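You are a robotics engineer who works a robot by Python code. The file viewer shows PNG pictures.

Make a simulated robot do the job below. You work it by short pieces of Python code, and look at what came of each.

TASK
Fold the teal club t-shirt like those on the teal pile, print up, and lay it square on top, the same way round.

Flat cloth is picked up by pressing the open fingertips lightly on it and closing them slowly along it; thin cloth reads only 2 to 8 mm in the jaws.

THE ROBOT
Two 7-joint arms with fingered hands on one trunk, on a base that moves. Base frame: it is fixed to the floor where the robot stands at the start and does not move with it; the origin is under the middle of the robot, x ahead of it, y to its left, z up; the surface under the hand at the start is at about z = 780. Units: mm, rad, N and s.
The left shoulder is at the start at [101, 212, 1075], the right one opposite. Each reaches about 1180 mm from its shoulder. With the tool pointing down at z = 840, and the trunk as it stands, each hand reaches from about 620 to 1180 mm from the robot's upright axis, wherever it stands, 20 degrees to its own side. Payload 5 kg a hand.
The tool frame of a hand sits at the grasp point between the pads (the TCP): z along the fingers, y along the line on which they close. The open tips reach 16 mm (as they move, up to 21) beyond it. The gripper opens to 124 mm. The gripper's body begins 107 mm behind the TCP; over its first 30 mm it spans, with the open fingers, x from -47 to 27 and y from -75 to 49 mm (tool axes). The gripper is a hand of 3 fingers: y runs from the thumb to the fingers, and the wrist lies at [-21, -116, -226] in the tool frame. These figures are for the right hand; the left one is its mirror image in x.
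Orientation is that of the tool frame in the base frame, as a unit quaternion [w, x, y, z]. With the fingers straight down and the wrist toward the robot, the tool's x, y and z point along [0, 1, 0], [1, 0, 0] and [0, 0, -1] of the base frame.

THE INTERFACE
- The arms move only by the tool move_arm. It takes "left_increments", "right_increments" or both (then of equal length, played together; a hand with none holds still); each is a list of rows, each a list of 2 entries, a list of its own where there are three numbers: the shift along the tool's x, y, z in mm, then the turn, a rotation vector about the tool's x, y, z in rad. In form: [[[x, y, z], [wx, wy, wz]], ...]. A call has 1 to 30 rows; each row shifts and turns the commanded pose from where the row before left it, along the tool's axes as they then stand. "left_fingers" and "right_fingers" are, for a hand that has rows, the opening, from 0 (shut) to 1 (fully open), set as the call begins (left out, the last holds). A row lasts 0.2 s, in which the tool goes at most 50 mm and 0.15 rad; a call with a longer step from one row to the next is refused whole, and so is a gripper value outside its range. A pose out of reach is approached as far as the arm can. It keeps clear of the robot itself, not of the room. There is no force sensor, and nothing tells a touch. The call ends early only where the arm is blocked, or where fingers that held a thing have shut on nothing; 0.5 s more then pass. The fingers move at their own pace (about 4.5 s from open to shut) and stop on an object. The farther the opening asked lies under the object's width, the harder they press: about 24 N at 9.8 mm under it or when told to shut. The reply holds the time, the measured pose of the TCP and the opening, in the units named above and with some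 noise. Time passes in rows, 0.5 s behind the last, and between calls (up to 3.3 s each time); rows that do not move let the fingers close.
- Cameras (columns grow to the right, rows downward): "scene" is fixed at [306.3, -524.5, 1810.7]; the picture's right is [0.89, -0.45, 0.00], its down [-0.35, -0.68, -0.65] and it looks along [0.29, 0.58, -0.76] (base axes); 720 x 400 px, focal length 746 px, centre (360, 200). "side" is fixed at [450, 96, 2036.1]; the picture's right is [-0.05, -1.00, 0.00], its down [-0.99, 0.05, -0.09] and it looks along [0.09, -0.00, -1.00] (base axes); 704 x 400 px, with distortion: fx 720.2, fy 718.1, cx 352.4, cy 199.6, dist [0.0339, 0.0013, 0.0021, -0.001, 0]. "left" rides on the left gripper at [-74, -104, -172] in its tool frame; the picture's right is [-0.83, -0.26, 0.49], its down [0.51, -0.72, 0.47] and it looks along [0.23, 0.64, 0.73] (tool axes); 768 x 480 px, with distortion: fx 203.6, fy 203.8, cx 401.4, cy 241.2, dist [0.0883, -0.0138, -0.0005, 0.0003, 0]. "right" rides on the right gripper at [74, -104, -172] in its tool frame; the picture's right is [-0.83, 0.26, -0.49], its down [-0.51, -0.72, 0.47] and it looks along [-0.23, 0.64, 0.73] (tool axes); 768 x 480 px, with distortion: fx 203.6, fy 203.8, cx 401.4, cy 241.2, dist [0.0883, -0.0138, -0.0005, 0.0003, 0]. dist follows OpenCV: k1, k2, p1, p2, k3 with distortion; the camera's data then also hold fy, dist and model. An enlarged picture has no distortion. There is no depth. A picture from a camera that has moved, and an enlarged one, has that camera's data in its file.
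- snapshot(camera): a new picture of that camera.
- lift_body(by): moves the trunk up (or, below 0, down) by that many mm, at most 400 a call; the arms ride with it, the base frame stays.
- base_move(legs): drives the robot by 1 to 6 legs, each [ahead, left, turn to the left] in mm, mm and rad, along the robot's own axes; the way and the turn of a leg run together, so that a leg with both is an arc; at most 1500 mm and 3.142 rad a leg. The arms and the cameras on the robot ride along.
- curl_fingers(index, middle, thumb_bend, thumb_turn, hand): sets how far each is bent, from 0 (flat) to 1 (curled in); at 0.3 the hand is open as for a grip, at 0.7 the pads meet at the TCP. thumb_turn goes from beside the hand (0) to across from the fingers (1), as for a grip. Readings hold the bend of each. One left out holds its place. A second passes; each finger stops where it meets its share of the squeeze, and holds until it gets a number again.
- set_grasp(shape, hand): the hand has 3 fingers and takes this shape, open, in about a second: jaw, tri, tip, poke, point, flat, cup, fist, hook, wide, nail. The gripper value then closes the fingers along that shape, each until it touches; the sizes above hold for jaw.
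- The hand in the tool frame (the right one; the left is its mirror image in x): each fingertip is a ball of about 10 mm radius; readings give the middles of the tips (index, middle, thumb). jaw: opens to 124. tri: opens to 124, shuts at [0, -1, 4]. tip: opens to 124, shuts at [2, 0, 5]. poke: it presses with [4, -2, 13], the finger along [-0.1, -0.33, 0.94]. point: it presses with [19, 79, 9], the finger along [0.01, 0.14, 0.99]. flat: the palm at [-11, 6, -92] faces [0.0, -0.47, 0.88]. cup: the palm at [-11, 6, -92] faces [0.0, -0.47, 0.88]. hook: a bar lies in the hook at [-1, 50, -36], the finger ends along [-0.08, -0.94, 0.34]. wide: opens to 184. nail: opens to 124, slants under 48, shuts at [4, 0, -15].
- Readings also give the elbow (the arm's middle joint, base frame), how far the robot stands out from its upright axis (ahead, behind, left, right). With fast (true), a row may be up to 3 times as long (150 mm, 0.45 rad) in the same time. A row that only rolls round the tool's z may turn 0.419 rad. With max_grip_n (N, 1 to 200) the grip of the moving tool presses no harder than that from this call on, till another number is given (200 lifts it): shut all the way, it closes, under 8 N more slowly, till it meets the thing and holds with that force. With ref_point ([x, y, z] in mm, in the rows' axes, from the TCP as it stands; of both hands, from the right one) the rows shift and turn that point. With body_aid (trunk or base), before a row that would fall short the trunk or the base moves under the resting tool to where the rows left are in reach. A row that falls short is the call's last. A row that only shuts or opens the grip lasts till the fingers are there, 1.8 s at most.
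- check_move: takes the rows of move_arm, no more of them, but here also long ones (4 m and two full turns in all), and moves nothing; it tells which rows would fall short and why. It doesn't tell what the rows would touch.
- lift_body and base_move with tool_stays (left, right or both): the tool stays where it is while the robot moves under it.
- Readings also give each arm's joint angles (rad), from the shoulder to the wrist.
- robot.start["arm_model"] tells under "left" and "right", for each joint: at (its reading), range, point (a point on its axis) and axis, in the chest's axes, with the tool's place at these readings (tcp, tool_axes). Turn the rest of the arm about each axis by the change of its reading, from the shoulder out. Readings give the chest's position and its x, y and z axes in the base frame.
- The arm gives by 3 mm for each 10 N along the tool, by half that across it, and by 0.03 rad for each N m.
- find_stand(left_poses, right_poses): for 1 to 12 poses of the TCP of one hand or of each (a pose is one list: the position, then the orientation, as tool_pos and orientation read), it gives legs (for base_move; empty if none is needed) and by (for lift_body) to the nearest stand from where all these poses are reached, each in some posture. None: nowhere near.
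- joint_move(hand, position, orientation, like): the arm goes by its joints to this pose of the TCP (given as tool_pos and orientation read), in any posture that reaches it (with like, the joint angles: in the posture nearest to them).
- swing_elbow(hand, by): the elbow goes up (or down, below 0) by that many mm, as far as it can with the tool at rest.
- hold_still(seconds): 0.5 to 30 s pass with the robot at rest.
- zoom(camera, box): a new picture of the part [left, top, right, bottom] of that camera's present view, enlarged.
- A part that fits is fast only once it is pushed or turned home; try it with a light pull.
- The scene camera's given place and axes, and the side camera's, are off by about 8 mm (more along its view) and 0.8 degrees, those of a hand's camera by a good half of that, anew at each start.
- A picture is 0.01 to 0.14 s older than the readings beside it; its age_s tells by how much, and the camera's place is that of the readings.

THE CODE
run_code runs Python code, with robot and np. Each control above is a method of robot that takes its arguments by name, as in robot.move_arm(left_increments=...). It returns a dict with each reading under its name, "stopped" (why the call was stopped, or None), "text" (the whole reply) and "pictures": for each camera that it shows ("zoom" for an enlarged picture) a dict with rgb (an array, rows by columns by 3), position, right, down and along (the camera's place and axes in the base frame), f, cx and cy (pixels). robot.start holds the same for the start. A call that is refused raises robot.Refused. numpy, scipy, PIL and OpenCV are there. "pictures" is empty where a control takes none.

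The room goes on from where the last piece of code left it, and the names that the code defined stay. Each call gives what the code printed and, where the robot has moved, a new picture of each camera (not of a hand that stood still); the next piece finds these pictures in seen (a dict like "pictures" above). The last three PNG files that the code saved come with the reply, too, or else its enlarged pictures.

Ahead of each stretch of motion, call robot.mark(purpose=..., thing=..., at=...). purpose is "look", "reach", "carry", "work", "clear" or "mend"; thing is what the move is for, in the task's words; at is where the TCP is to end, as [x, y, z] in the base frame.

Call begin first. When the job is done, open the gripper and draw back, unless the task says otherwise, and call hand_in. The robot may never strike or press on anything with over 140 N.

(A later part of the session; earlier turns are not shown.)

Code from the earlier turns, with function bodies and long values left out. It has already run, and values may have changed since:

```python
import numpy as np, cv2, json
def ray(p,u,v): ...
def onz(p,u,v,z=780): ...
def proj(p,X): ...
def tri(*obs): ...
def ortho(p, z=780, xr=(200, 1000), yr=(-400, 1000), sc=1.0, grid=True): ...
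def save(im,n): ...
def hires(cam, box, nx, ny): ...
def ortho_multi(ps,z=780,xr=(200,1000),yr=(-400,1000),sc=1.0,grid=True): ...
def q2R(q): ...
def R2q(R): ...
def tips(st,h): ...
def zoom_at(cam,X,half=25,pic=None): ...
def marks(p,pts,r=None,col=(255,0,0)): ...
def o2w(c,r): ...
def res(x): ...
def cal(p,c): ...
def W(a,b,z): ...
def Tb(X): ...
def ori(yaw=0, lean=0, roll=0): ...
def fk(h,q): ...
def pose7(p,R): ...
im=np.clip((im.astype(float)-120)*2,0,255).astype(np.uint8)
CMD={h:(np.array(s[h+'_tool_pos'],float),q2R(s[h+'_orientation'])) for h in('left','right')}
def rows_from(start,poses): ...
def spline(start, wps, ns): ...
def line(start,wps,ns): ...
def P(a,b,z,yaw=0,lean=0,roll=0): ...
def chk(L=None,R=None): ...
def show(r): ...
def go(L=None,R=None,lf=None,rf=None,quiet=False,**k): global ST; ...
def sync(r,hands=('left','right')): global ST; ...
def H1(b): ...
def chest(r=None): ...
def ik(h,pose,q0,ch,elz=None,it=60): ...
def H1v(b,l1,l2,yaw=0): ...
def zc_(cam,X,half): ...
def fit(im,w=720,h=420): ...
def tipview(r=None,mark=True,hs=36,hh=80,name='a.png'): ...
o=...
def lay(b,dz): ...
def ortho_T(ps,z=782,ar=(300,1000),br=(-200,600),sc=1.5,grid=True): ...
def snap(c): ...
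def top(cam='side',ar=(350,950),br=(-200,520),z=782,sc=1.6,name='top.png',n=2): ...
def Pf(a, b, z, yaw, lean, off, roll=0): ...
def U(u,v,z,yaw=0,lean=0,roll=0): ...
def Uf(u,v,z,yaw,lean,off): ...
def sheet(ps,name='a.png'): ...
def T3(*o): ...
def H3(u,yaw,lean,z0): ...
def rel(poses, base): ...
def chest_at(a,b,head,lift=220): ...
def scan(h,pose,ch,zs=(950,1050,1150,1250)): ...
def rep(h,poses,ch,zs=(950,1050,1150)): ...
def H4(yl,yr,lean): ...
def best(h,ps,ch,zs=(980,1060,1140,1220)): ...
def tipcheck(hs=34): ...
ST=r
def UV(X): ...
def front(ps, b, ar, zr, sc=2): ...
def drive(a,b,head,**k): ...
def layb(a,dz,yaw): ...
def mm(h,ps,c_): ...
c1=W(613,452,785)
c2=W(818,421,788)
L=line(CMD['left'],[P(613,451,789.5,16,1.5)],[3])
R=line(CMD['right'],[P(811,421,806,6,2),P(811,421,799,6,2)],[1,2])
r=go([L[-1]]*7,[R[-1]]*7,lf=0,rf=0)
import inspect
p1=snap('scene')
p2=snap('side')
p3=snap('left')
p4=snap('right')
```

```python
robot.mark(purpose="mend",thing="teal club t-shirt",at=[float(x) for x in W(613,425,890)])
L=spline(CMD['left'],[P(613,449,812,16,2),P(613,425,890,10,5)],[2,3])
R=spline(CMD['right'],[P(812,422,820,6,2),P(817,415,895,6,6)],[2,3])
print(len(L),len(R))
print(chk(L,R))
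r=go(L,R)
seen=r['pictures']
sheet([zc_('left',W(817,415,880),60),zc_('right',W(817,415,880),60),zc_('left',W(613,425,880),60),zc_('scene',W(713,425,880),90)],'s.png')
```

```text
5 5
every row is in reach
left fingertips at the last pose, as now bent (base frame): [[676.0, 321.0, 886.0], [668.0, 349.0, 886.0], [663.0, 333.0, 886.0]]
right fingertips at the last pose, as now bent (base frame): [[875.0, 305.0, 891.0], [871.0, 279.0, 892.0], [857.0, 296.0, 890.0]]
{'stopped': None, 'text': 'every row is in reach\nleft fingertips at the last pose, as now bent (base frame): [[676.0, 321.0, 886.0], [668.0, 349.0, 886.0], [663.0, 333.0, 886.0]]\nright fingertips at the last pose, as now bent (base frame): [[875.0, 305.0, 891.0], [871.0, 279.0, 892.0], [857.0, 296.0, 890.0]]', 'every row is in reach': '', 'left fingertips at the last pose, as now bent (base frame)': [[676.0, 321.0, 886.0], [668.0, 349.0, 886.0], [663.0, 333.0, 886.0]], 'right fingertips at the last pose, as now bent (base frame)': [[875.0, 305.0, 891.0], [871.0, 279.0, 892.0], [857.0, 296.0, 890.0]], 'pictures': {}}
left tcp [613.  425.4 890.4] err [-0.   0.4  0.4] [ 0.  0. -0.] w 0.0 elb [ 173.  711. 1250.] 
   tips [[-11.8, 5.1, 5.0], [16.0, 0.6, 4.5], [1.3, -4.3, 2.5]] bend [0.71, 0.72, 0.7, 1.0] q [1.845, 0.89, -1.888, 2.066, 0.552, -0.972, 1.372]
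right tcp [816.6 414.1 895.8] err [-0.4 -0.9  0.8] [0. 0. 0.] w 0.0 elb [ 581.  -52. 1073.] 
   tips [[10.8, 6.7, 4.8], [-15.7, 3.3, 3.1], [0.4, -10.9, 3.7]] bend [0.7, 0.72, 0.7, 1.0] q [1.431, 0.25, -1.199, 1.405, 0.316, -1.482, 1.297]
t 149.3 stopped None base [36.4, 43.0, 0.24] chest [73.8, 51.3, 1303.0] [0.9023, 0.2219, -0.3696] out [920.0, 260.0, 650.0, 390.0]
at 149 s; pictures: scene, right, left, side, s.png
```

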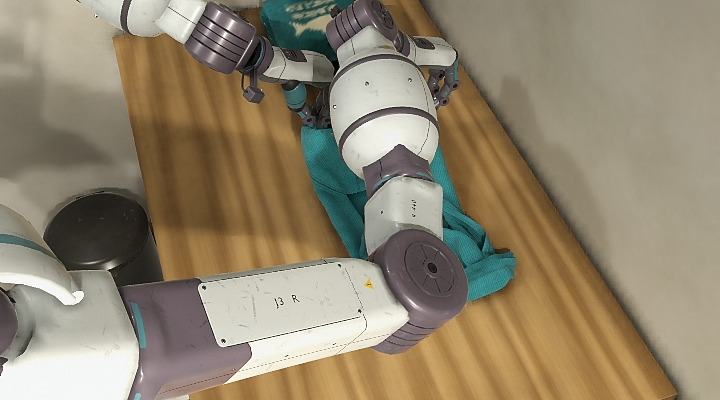

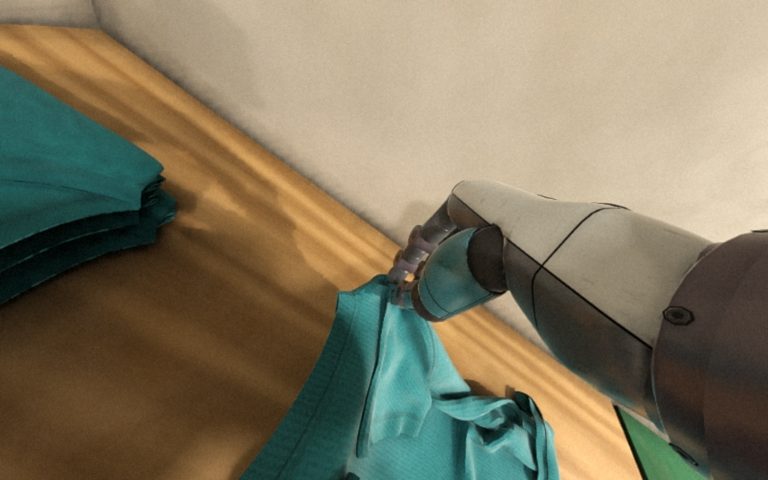

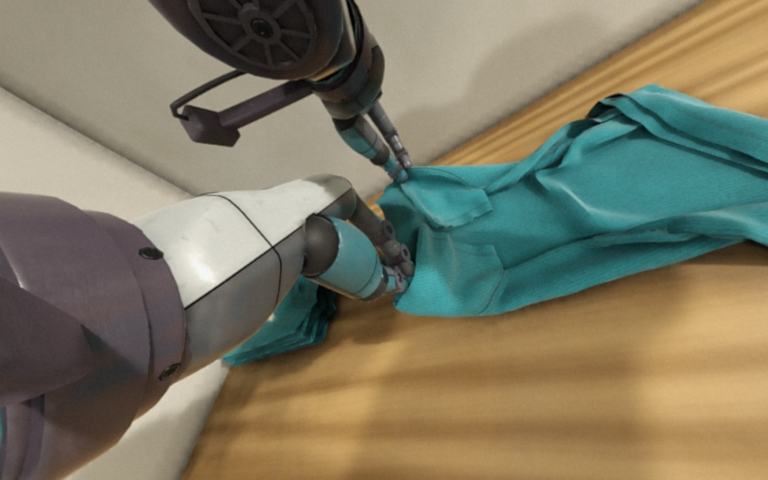

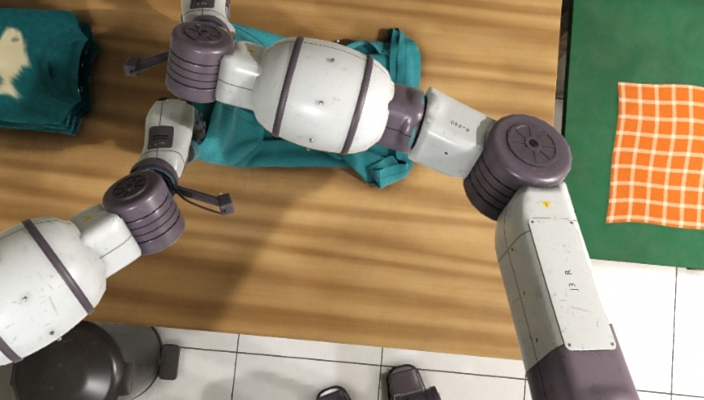

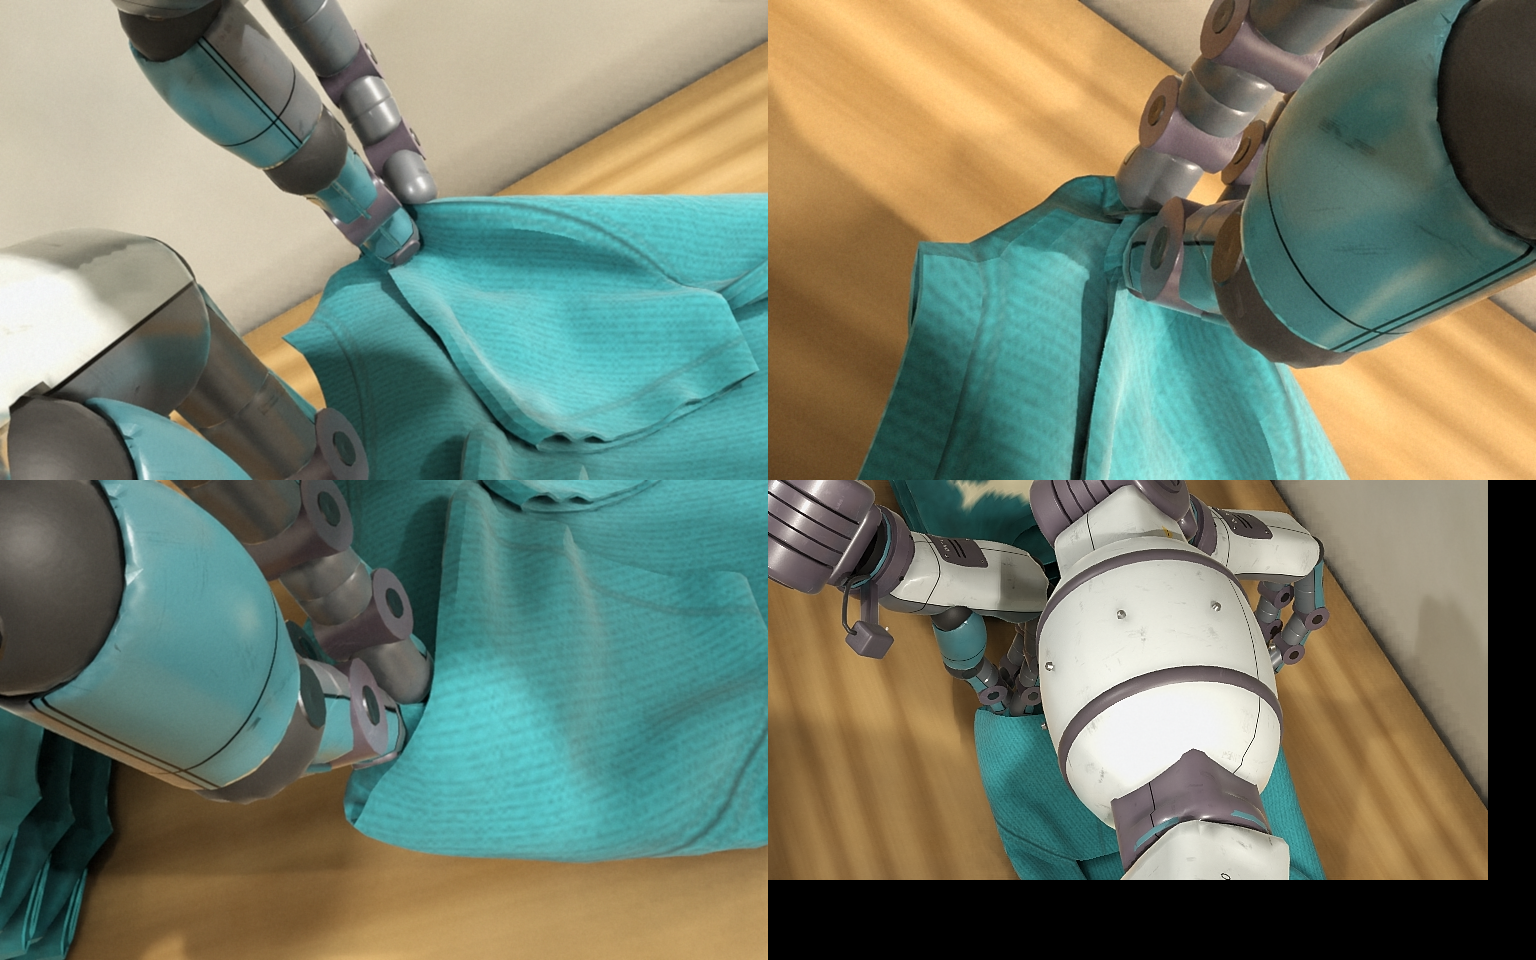

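```python
robot.mark(purpose="mend",thing="teal club t-shirt",at=[float(x) for x in W(560,317,890)])
r=drive(-70,25,14)
print(Tb(CMD['left'][0]),Tb(CMD['right'][0]))
def yl(h):
    R_=CMD[h][1]; y=R_[:,1]; 
    return np.degrees(np.arctan2(y[1],y[0]))+8.2, np.degrees(np.arcsin(y[2]))
print(yl('left'),yl('right'))
for yL in (-20,-35):
    L=spline(CMD['left'],[P(545,200,1040,-10,10),P(530,40,1200,yL,14),P(525,-40,1275,yL,15)],[6,6,4])
    R=spline(CMD['right'],[P(755,190,1035,2,12),P(750,40,1185,8,18),P(750,-40,1260,10,20)],[6,6,4])
    c=chk(L,R)
```

```text
left tcp [559.1 318.3 889. ] err [0. 0. 0.] [0. 0. 0.] w 0.0 elb [ 163.  662. 1250.] 
   tips [[-11.8, 5.1, 5.0], [16.0, 0.6, 4.5], [1.3, -4.3, 2.5]] bend [0.71, 0.72, 0.7, 1.0] q [1.843, 0.89, -1.888, 2.068, 0.552, -0.974, 1.374]
right tcp [759.1 279.9 894.2] err [0. 0. 0.] [0. 0. 0.] w 0.0 elb [ 460. -149. 1073.] 
   tips [[10.8, 6.7, 4.8], [-15.7, 3.3, 3.1], [0.4, -10.9, 3.7]] bend [0.7, 0.72, 0.7, 1.0] q [1.431, 0.25, -1.199, 1.405, 0.314, -1.482, 1.297]
t 151.2 stopped None base [-67.0, 33.6, 0.1] chest [-27.1, 38.7, 1302.9] [0.9239, 0.0944, -0.3709] out [920.0, 260.0, 650.0, 390.0]
base [-71.11  23.7    0.  ] 13.929577951308232
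[559.12 318.3  889.  ] [759.13 279.94 894.2 ]
(np.float64(2.1139007657760587), np.float64(4.949869279009589)) (np.float64(-1.9554720918535953), np.float64(5.856009748827008))
every row is in reach
left fingertips at the last pose, as now bent (base frame): [[513.0, -129.0, 1273.0], [523.0, -101.0, 1273.0], [511.0, -112.0, 1272.0]]
right fingertips at the last pose, as now bent (base frame): [[743.0, -136.0, 1258.0], [740.0, -162.0, 1259.0], [726.0, -146.0, 1253.0]]
every row is in reach
left fingertips at the last pose, as now bent (base frame): [[509.0, -128.0, 1273.0], [526.0, -104.0, 1273.0], [512.0, -112.0, 1272.0]]
right fingertips at the last pose, as now bent (base frame): [[743.0, -136.0, 1258.0], [740.0, -162.0, 1259.0], [726.0, -146.0, 1253.0]]
at 152 s; pictures: scene, right, left, side
```

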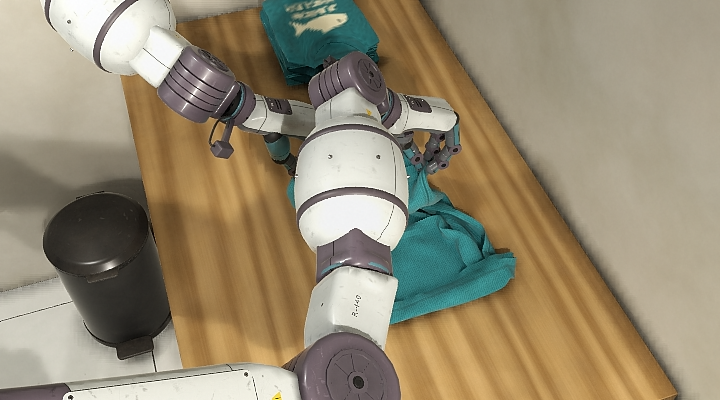

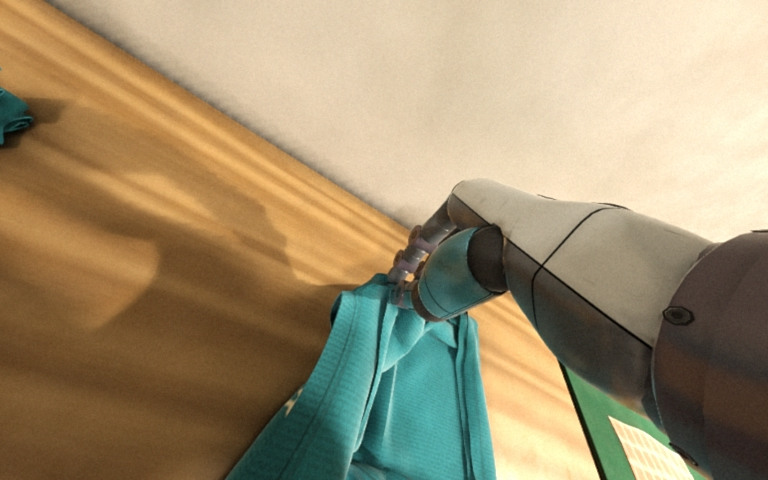

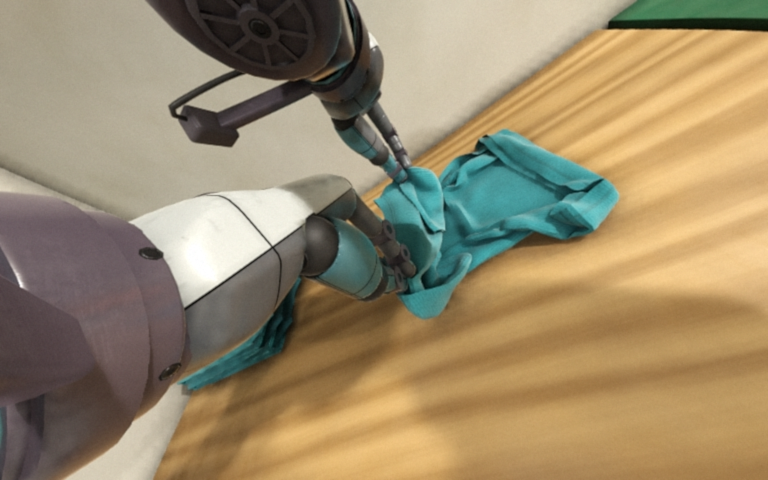

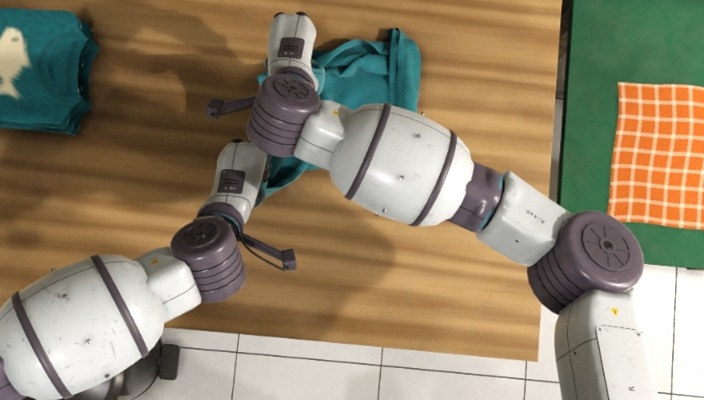

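```python
robot.mark(purpose="mend",thing="teal club t-shirt",at=[float(x) for x in W(525,-40,1275)])
L=spline(CMD['left'],[P(545,200,1040,-10,10),P(530,40,1200,-22,14),P(525,-40,1275,-25,15)],[6,6,4])
R=spline(CMD['right'],[P(755,190,1035,2,12),P(750,40,1185,8,18),P(748,-40,1260,10,20)],[6,6,4])
r=go(L,R)
seen=r['pictures']
sheet([zc_('left',W(748,-40,1240),90),zc_('right',W(748,-40,1240),90),zc_('scene',W(640,-40,1020),300),zc_('left',W(600,-40,1100),250)],'s.png')
```

```text
left tcp [ 524.4  -40.4 1276.5] err [-0.6 -0.4  1.5] [ 0. -0. -0.] w 0.0 elb [ 312.  489. 1461.] 
   tips [[-10.7, 3.6, 4.0], [16.0, 0.6, 4.5], [1.1, -2.7, 2.4]] bend [0.71, 0.72, 0.7, 1.0] q [2.313, 0.382, -1.525, 2.115, 1.112, -1.159, 1.25]
right tcp [ 746.7  -41.  1260.8] err [-1.3 -1.   0.8] [-0. -0.  0.] w 0.0 elb [ 414. -452. 1221.] 
   tips [[10.8, 6.7, 4.8], [-15.7, 3.3, 3.1], [0.4, -10.9, 3.7]] bend [0.7, 0.72, 0.7, 1.0] q [1.621, 0.932, -0.841, 2.012, 0.747, -1.489, 0.895]
t 155.9 stopped None base [-67.2, 33.6, 0.1] chest [-28.6, 38.1, 1304.1] [0.9249, 0.0945, -0.3682] out [820.0, 260.0, 430.0, 670.0]
Traceback (most recent call last):
  File "code81", line 6, in <module>
    sheet([zc_('left',W(748,-40,1240),90),zc_('right',W(748,-40,1240),90),zc_('scene',W(640,-40,1020),300),zc_('left',W(600,-40,1100),250)],'s.png')
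                                                                          ~~~^^^^^^^^^^^^^^^^^^^^^^^^^^^^^
  File "code19", line 4, in zc_
    return cal(zoom_at(cam,X,half,p),cam)
               ~~~~~~~^^^^^^^^^^^^^^
  File "code8", line 13, in zoom_at
    return robot.zoom(camera=cam,box=[l,t,int(l+2*hw),int(t+2*half)])['pictures']['zoom']
           ~~~~~~~~~~^^^^^^^^^^^^^^^^^^^^^^^^^^^^^^^^^^^^^^^^^^^^^^^^
Refused: -360 is not a number from 0 to 720
at 159 s; pictures: scene, right, left, side, 531_zoom.png, 533_zoom.png
```

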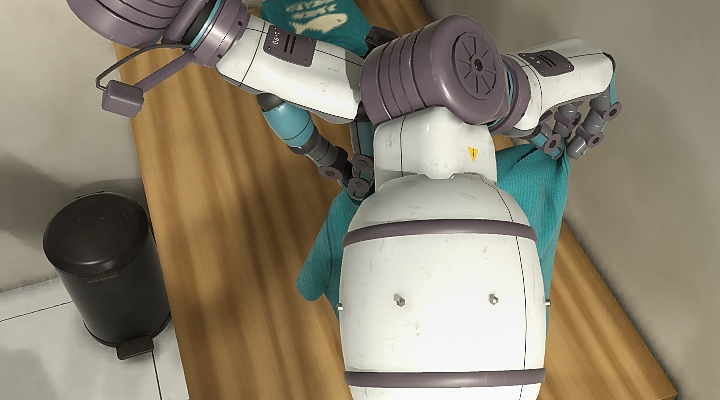

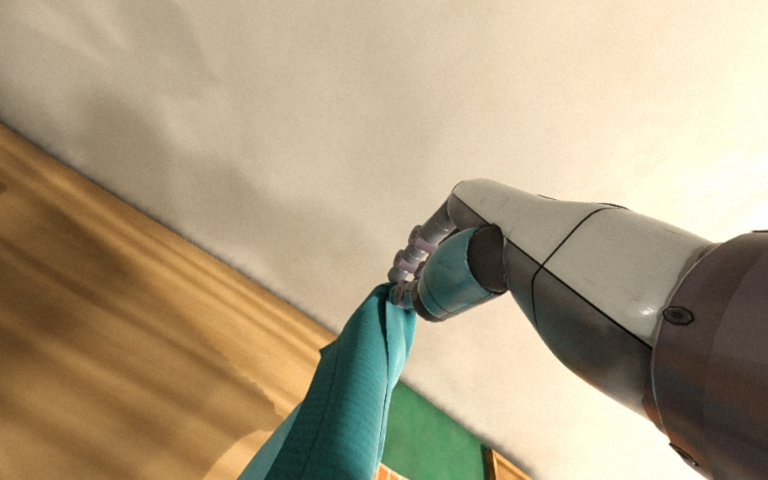

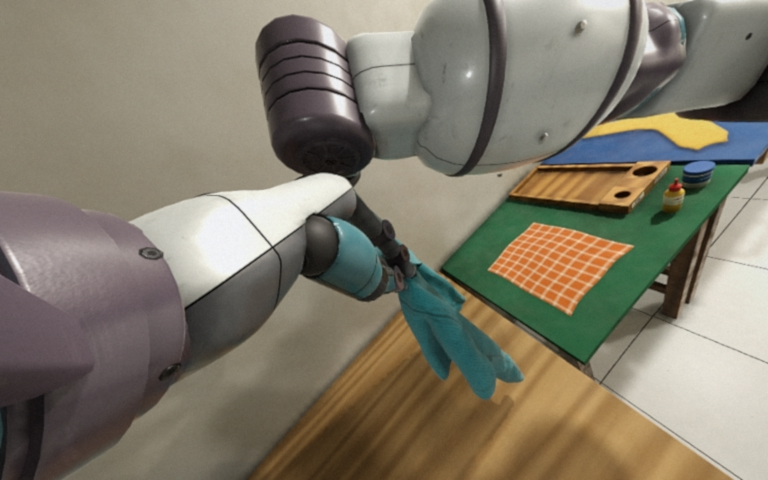

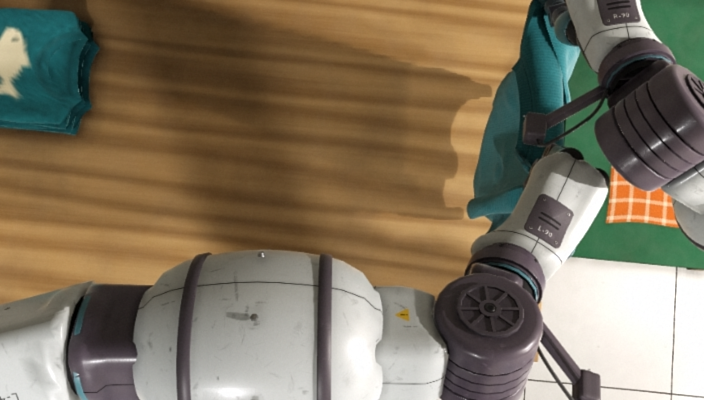

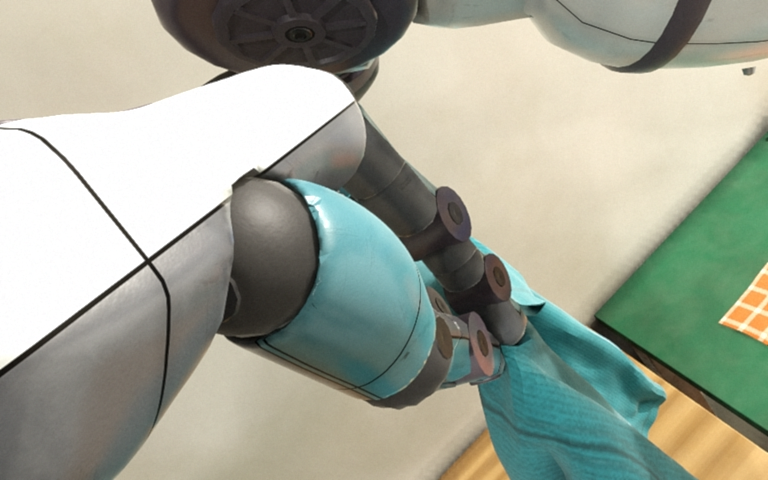

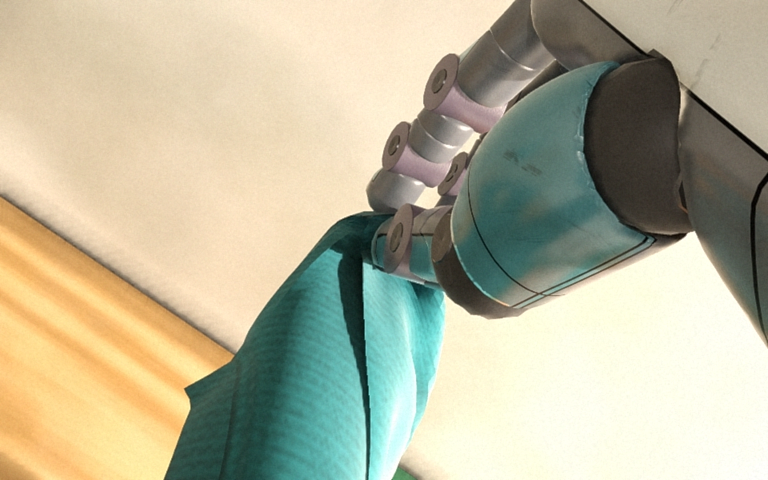

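```python
def zb(cam,box):
    return cal(robot.zoom(camera=cam,box=[int(x) for x in box])['pictures']['zoom'],cam)
z1=zb('side',[400,0,704,240]); z2=zb('left',[340,240,600,420]); z3=zb('scene',[270,110,630,400]); z4=zb('right',[180,260,500,480])
sheet([z1,z2,z3,z4],'s.png')
```

```text
at 159 s; pictures: s.png
```

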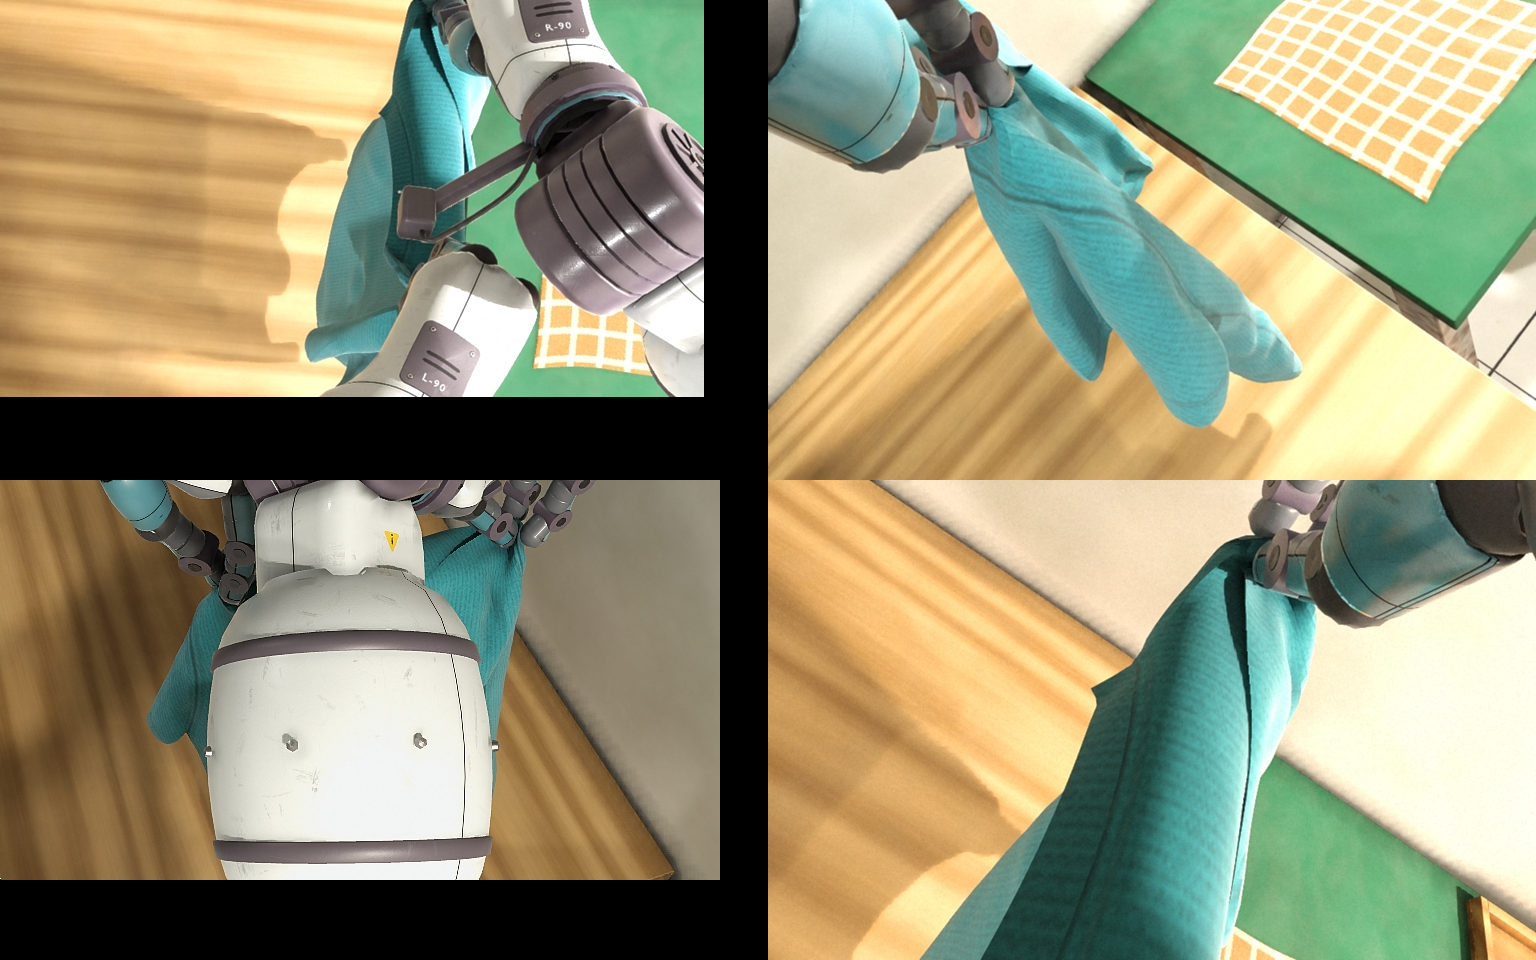

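```python
print(z1['rgb'].shape,z2['rgb'].shape,z3['rgb'].shape,z4['rgb'].shape)
print('far collar tip',T3((z1,379,115),(z4,1092-768,687-480)))
print('front bulge',T3((z1,307,358),(z2,1092-768,380)))
for z in (780,800,830,860): print(z,onz(z2,1302-768,370,z),onz(z2,1092-768,380,z),onz(z1,307,358,z))
print('near sleeve',T3((z3,160,742-480),(z2,1205-768,425)))
```

```text
(397, 704, 3) (480, 768, 3) (400, 720, 3) (480, 768, 3)
[ 672.71   -6.14 1225.66] [array([-0.2,  0.1]), array([0.6, 0.1])]
far collar tip [ 672.71   -6.14 1225.66]
[ 509.45   12.25 1107.59] [array([-0.2,  0.1]), array([ 0.1, -0.6])]
front bulge [ 509.45   12.25 1107.59]
780 [ 524.58 -158.91  780.  ] [676.15 -27.46 780.  ] [ 525.75 -115.84  780.  ]
800 [ 518.93 -156.8   800.  ] [665.76 -29.47 800.  ] [ 524.55 -112.48  800.  ]
830 [ 510.46 -153.64  830.  ] [650.16 -32.48 830.  ] [ 522.75 -107.43  830.  ]
860 [ 501.99 -150.48  860.  ] [634.57 -35.5  860.  ] [ 520.95 -102.38  860.  ]
[ 475.91  -11.71 1053.78] [array([ 2.4, -2.3]), array([5.6, 3. ])]
near sleeve [ 475.91  -11.71 1053.78]
at 159 s; pictures: none, as the robot has not moved
```

```python
robot.mark(purpose="mend",thing="teal club t-shirt",at=[float(x) for x in W(520,385,915)])
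L=spline(CMD['left'],[P(520,40,1235,-22,15),P(518,215,1095,-8,12),P(518,345,960,4,7),P(518,385,910,7,5)],[4,8,7,3])
R=spline(CMD['right'],[P(760,35,1225,10,20),P(763,203,1090,6,15),P(763,328,960,2,8),P(763,368,912,1,6)],[4,8,7,3])
c=chk(L,R)
r=go(L,R)
seen=r['pictures']
top(name='t.png')
```

```text
every row is in reach
left fingertips at the last pose, as now bent (base frame): [[572.0, 295.0, 908.0], [569.0, 323.0, 907.0], [565.0, 309.0, 908.0]]
right fingertips at the last pose, as now bent (base frame): [[816.0, 265.0, 909.0], [808.0, 240.0, 910.0], [797.0, 258.0, 908.0]]
left tcp [518.2 384.8 911.3] err [ 0.2 -0.2  1.3] [ 0.   -0.01  0.  ] w 0.0 elb [  91.  696. 1263.] 
   tips [[-12.2, 4.6, 4.9], [16.0, 0.6, 4.5], [1.1, -3.0, 3.2]] bend [0.71, 0.72, 0.7, 1.0] q [1.868, 1.058, -1.883, 2.15, 0.572, -0.976, 1.349]
right tcp [762.  369.  912.9] err [-1.   1.   0.9] [-0.  0. -0.] w 0.0 elb [ 458.  -65. 1093.] 
   tips [[10.8, 6.7, 4.8], [-15.7, 3.3, 3.1], [0.4, -10.9, 3.7]] bend [0.7, 0.72, 0.7, 1.0] q [1.487, 0.077, -1.201, 1.21, 0.312, -1.433, 1.248]
t 164.0 stopped None base [-67.2, 33.7, 0.1] chest [-28.6, 38.3, 1303.1] [0.9243, 0.0945, -0.3697] out [940.0, 260.0, 700.0, 300.0]
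at 164 s; pictures: scene, right, left, side, t.png
```

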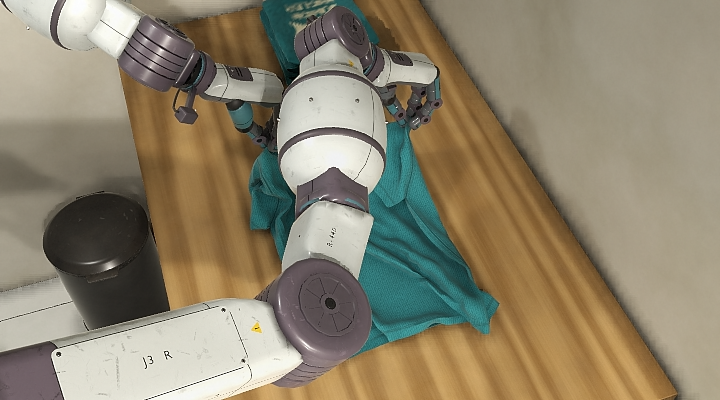

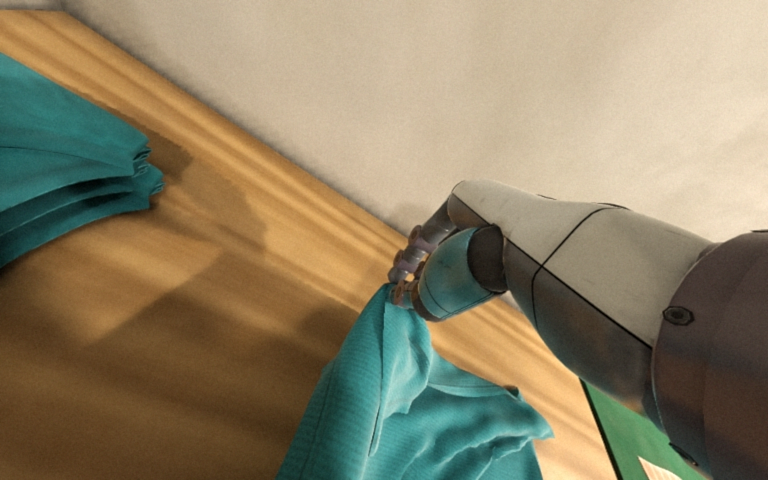

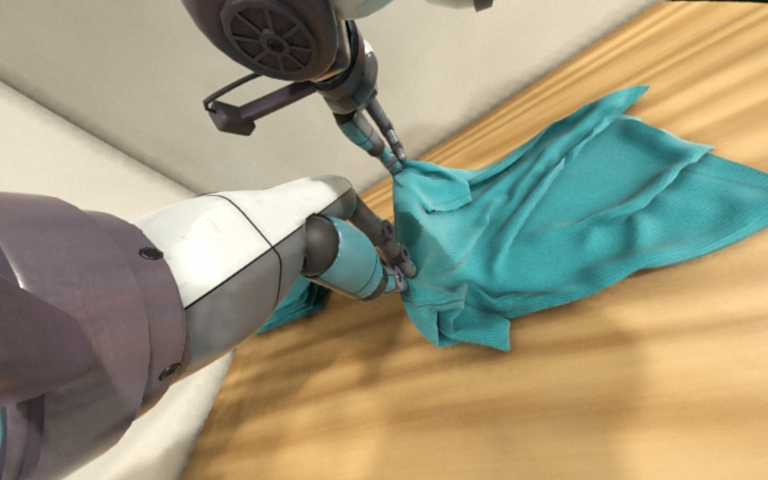

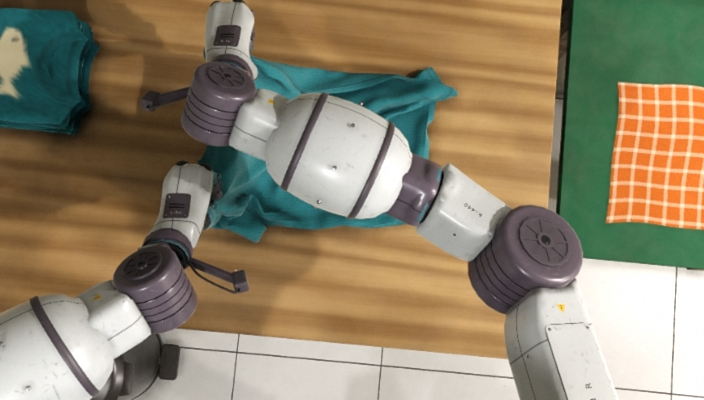

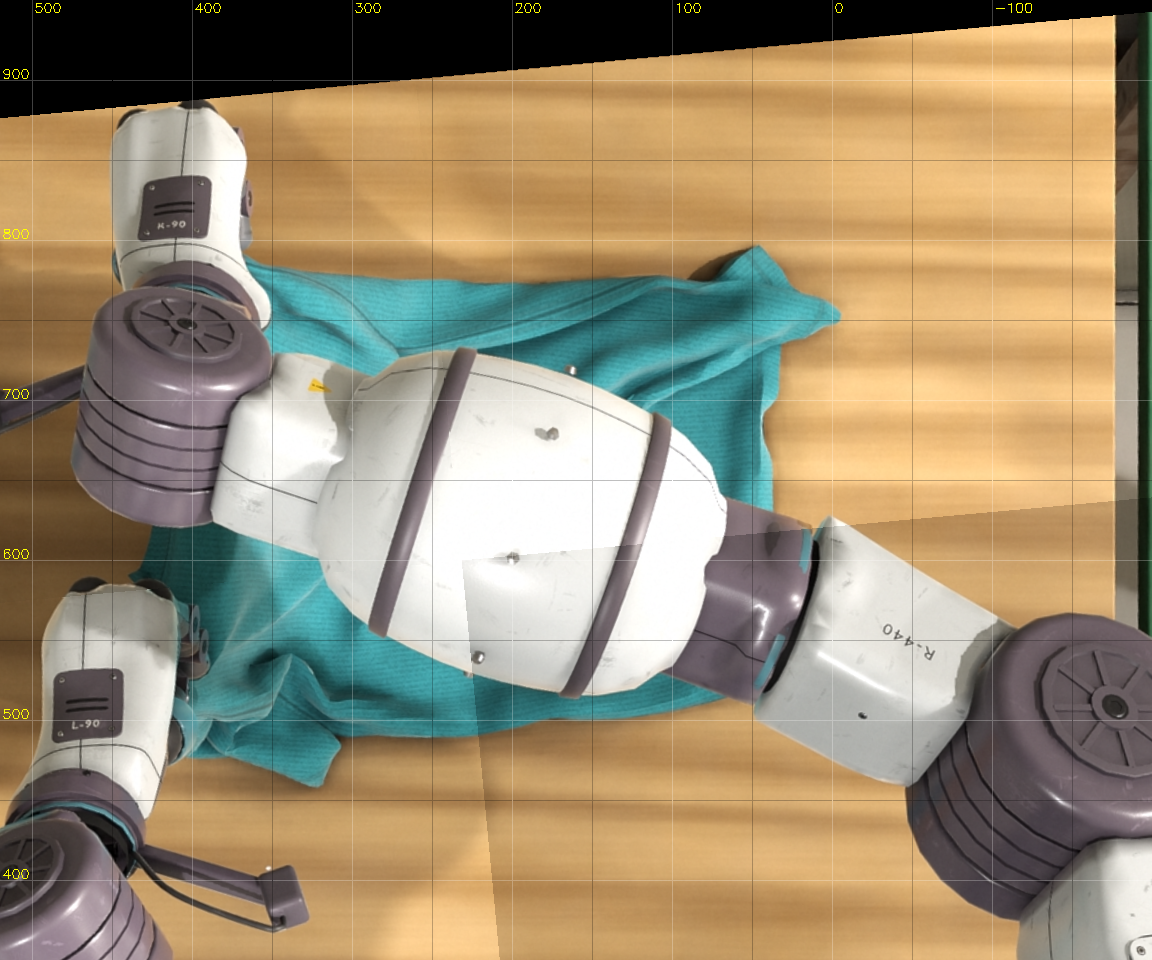

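```python
z1=zb('left',[500,60,768,260]); z2=zb('scene',[330,230,530,370]); z3=zb('left',[370,140,620,370]); z4=zb('right',[380,330,600,480])
sheet([z1,z2,z3,z4],'s.png')
```

```text
at 164 s; pictures: s.png
```

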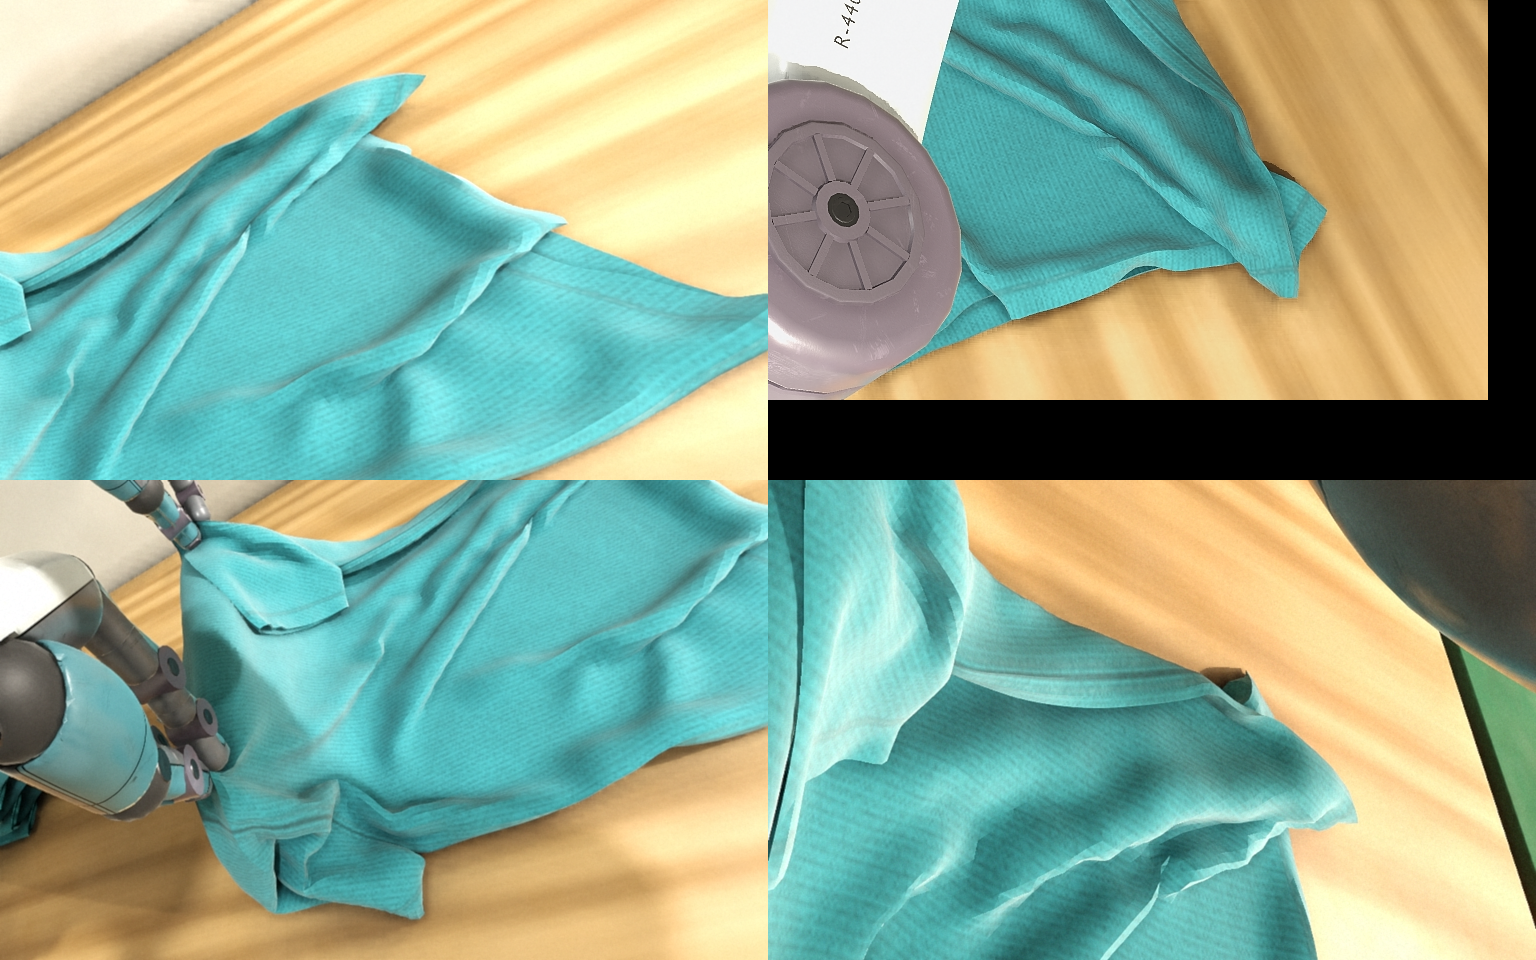

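```python
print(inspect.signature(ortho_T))
from PIL import Image
pl=snap('left'); ps=snap('scene')
o=ortho_T(pl,(400,900),(-100,450),784,1.5)
print(type(o))
o2=ortho_T(ps,(400,900),(-100,450),784,1.5)
im=np.hstack([np.array(o),np.array(o2)])
Image.fromarray(im).save('s.png')
```

```text
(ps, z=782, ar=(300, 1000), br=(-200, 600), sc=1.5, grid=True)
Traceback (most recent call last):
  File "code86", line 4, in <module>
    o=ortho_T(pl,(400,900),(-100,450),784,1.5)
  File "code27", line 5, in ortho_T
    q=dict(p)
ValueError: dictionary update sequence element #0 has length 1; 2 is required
at 164 s; pictures: none, as the robot has not moved
```

```python
o=ortho_T([pl],784,(400,900),(-100,450),1.4)
o2=ortho_T([ps],784,(400,900),(-100,450),1.4)
im=np.hstack([np.array(o),np.array(o2)])
Image.fromarray(im).save('s.png')
```

```text
at 164 s; pictures: s.png
```

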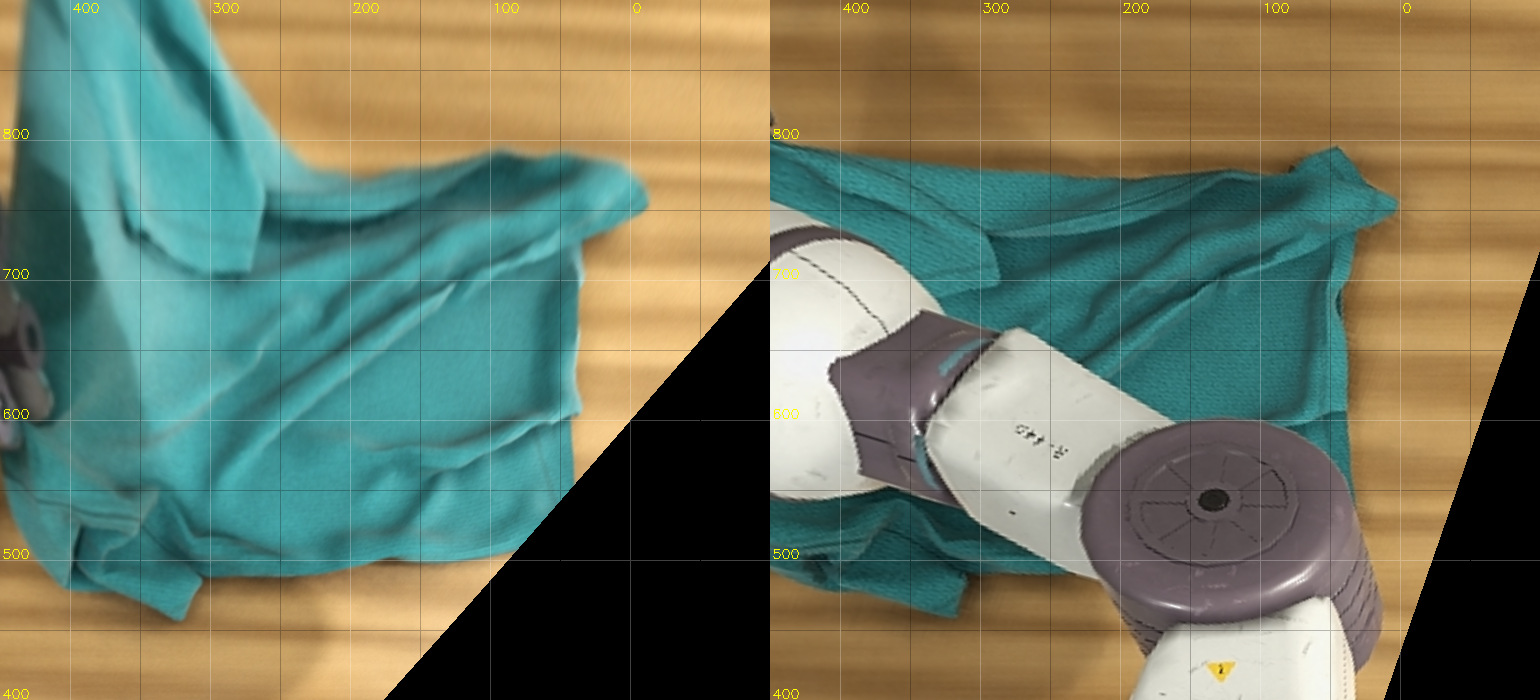

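```python
robot.mark(purpose="mend",thing="teal club t-shirt",at=[float(x) for x in W(517,510,797)])
L=spline(CMD['left'],[P(517,470,875,12,3),P(517,535,845,16,2),P(517,530,825,16,2),P(517,508,797,16,2)],[3,3,2,3])
R=spline(CMD['right'],[P(765,455,878,3,4),P(765,520,850,6,3),P(765,515,830,6,3),P(765,493,804,6,3)],[3,3,2,3])
c=chk(L,R)
r=go(L,R)
seen=r['pictures']
sheet([zc_('left',W(640,500,790),130),zc_('right',W(680,510,790),110),zb('left',[400,100,768,360]),zb('side',[60,20,480,270])],'s.png')
```

```text
every row is in reach
left fingertips at the last pose, as now bent (base frame): [[591.0, 418.0, 793.0], [583.0, 445.0, 794.0], [581.0, 429.0, 795.0]]
right fingertips at the last pose, as now bent (base frame): [[835.0, 389.0, 801.0], [830.0, 364.0, 802.0], [816.0, 380.0, 801.0]]
left tcp [517.2 507.9 798.1] err [ 0.2 -0.1  1.1] [-0. -0.  0.] w 0.0 elb [  63.  701. 1233.] 
   tips [[-12.2, 4.6, 4.9], [16.0, 0.6, 4.5], [1.1, -3.0, 3.2]] bend [0.71, 0.72, 0.7, 1.0] q [1.742, 1.105, -1.937, 1.904, 0.503, -0.796, 1.395]
right tcp [764.9 492.5 805.3] err [-0.1 -0.5  1.3] [-0. -0.  0.] w 0.0 elb [ 396.  106. 1136.] 
   tips [[7.4, 7.2, 4.1], [-15.6, 2.8, 2.4], [-0.9, -10.6, 4.0]] bend [0.7, 0.72, 0.7, 1.0] q [1.574, -0.304, -1.491, 0.473, 0.564, -0.997, 1.218]
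t 167.3 stopped None base [-67.2, 33.6, 0.1] chest [-28.9, 38.3, 1303.6] [0.9248, 0.0945, -0.3686] out [980.0, 260.0, 710.0, 290.0]
at 170 s; pictures: scene, right, left, side, s.png
```

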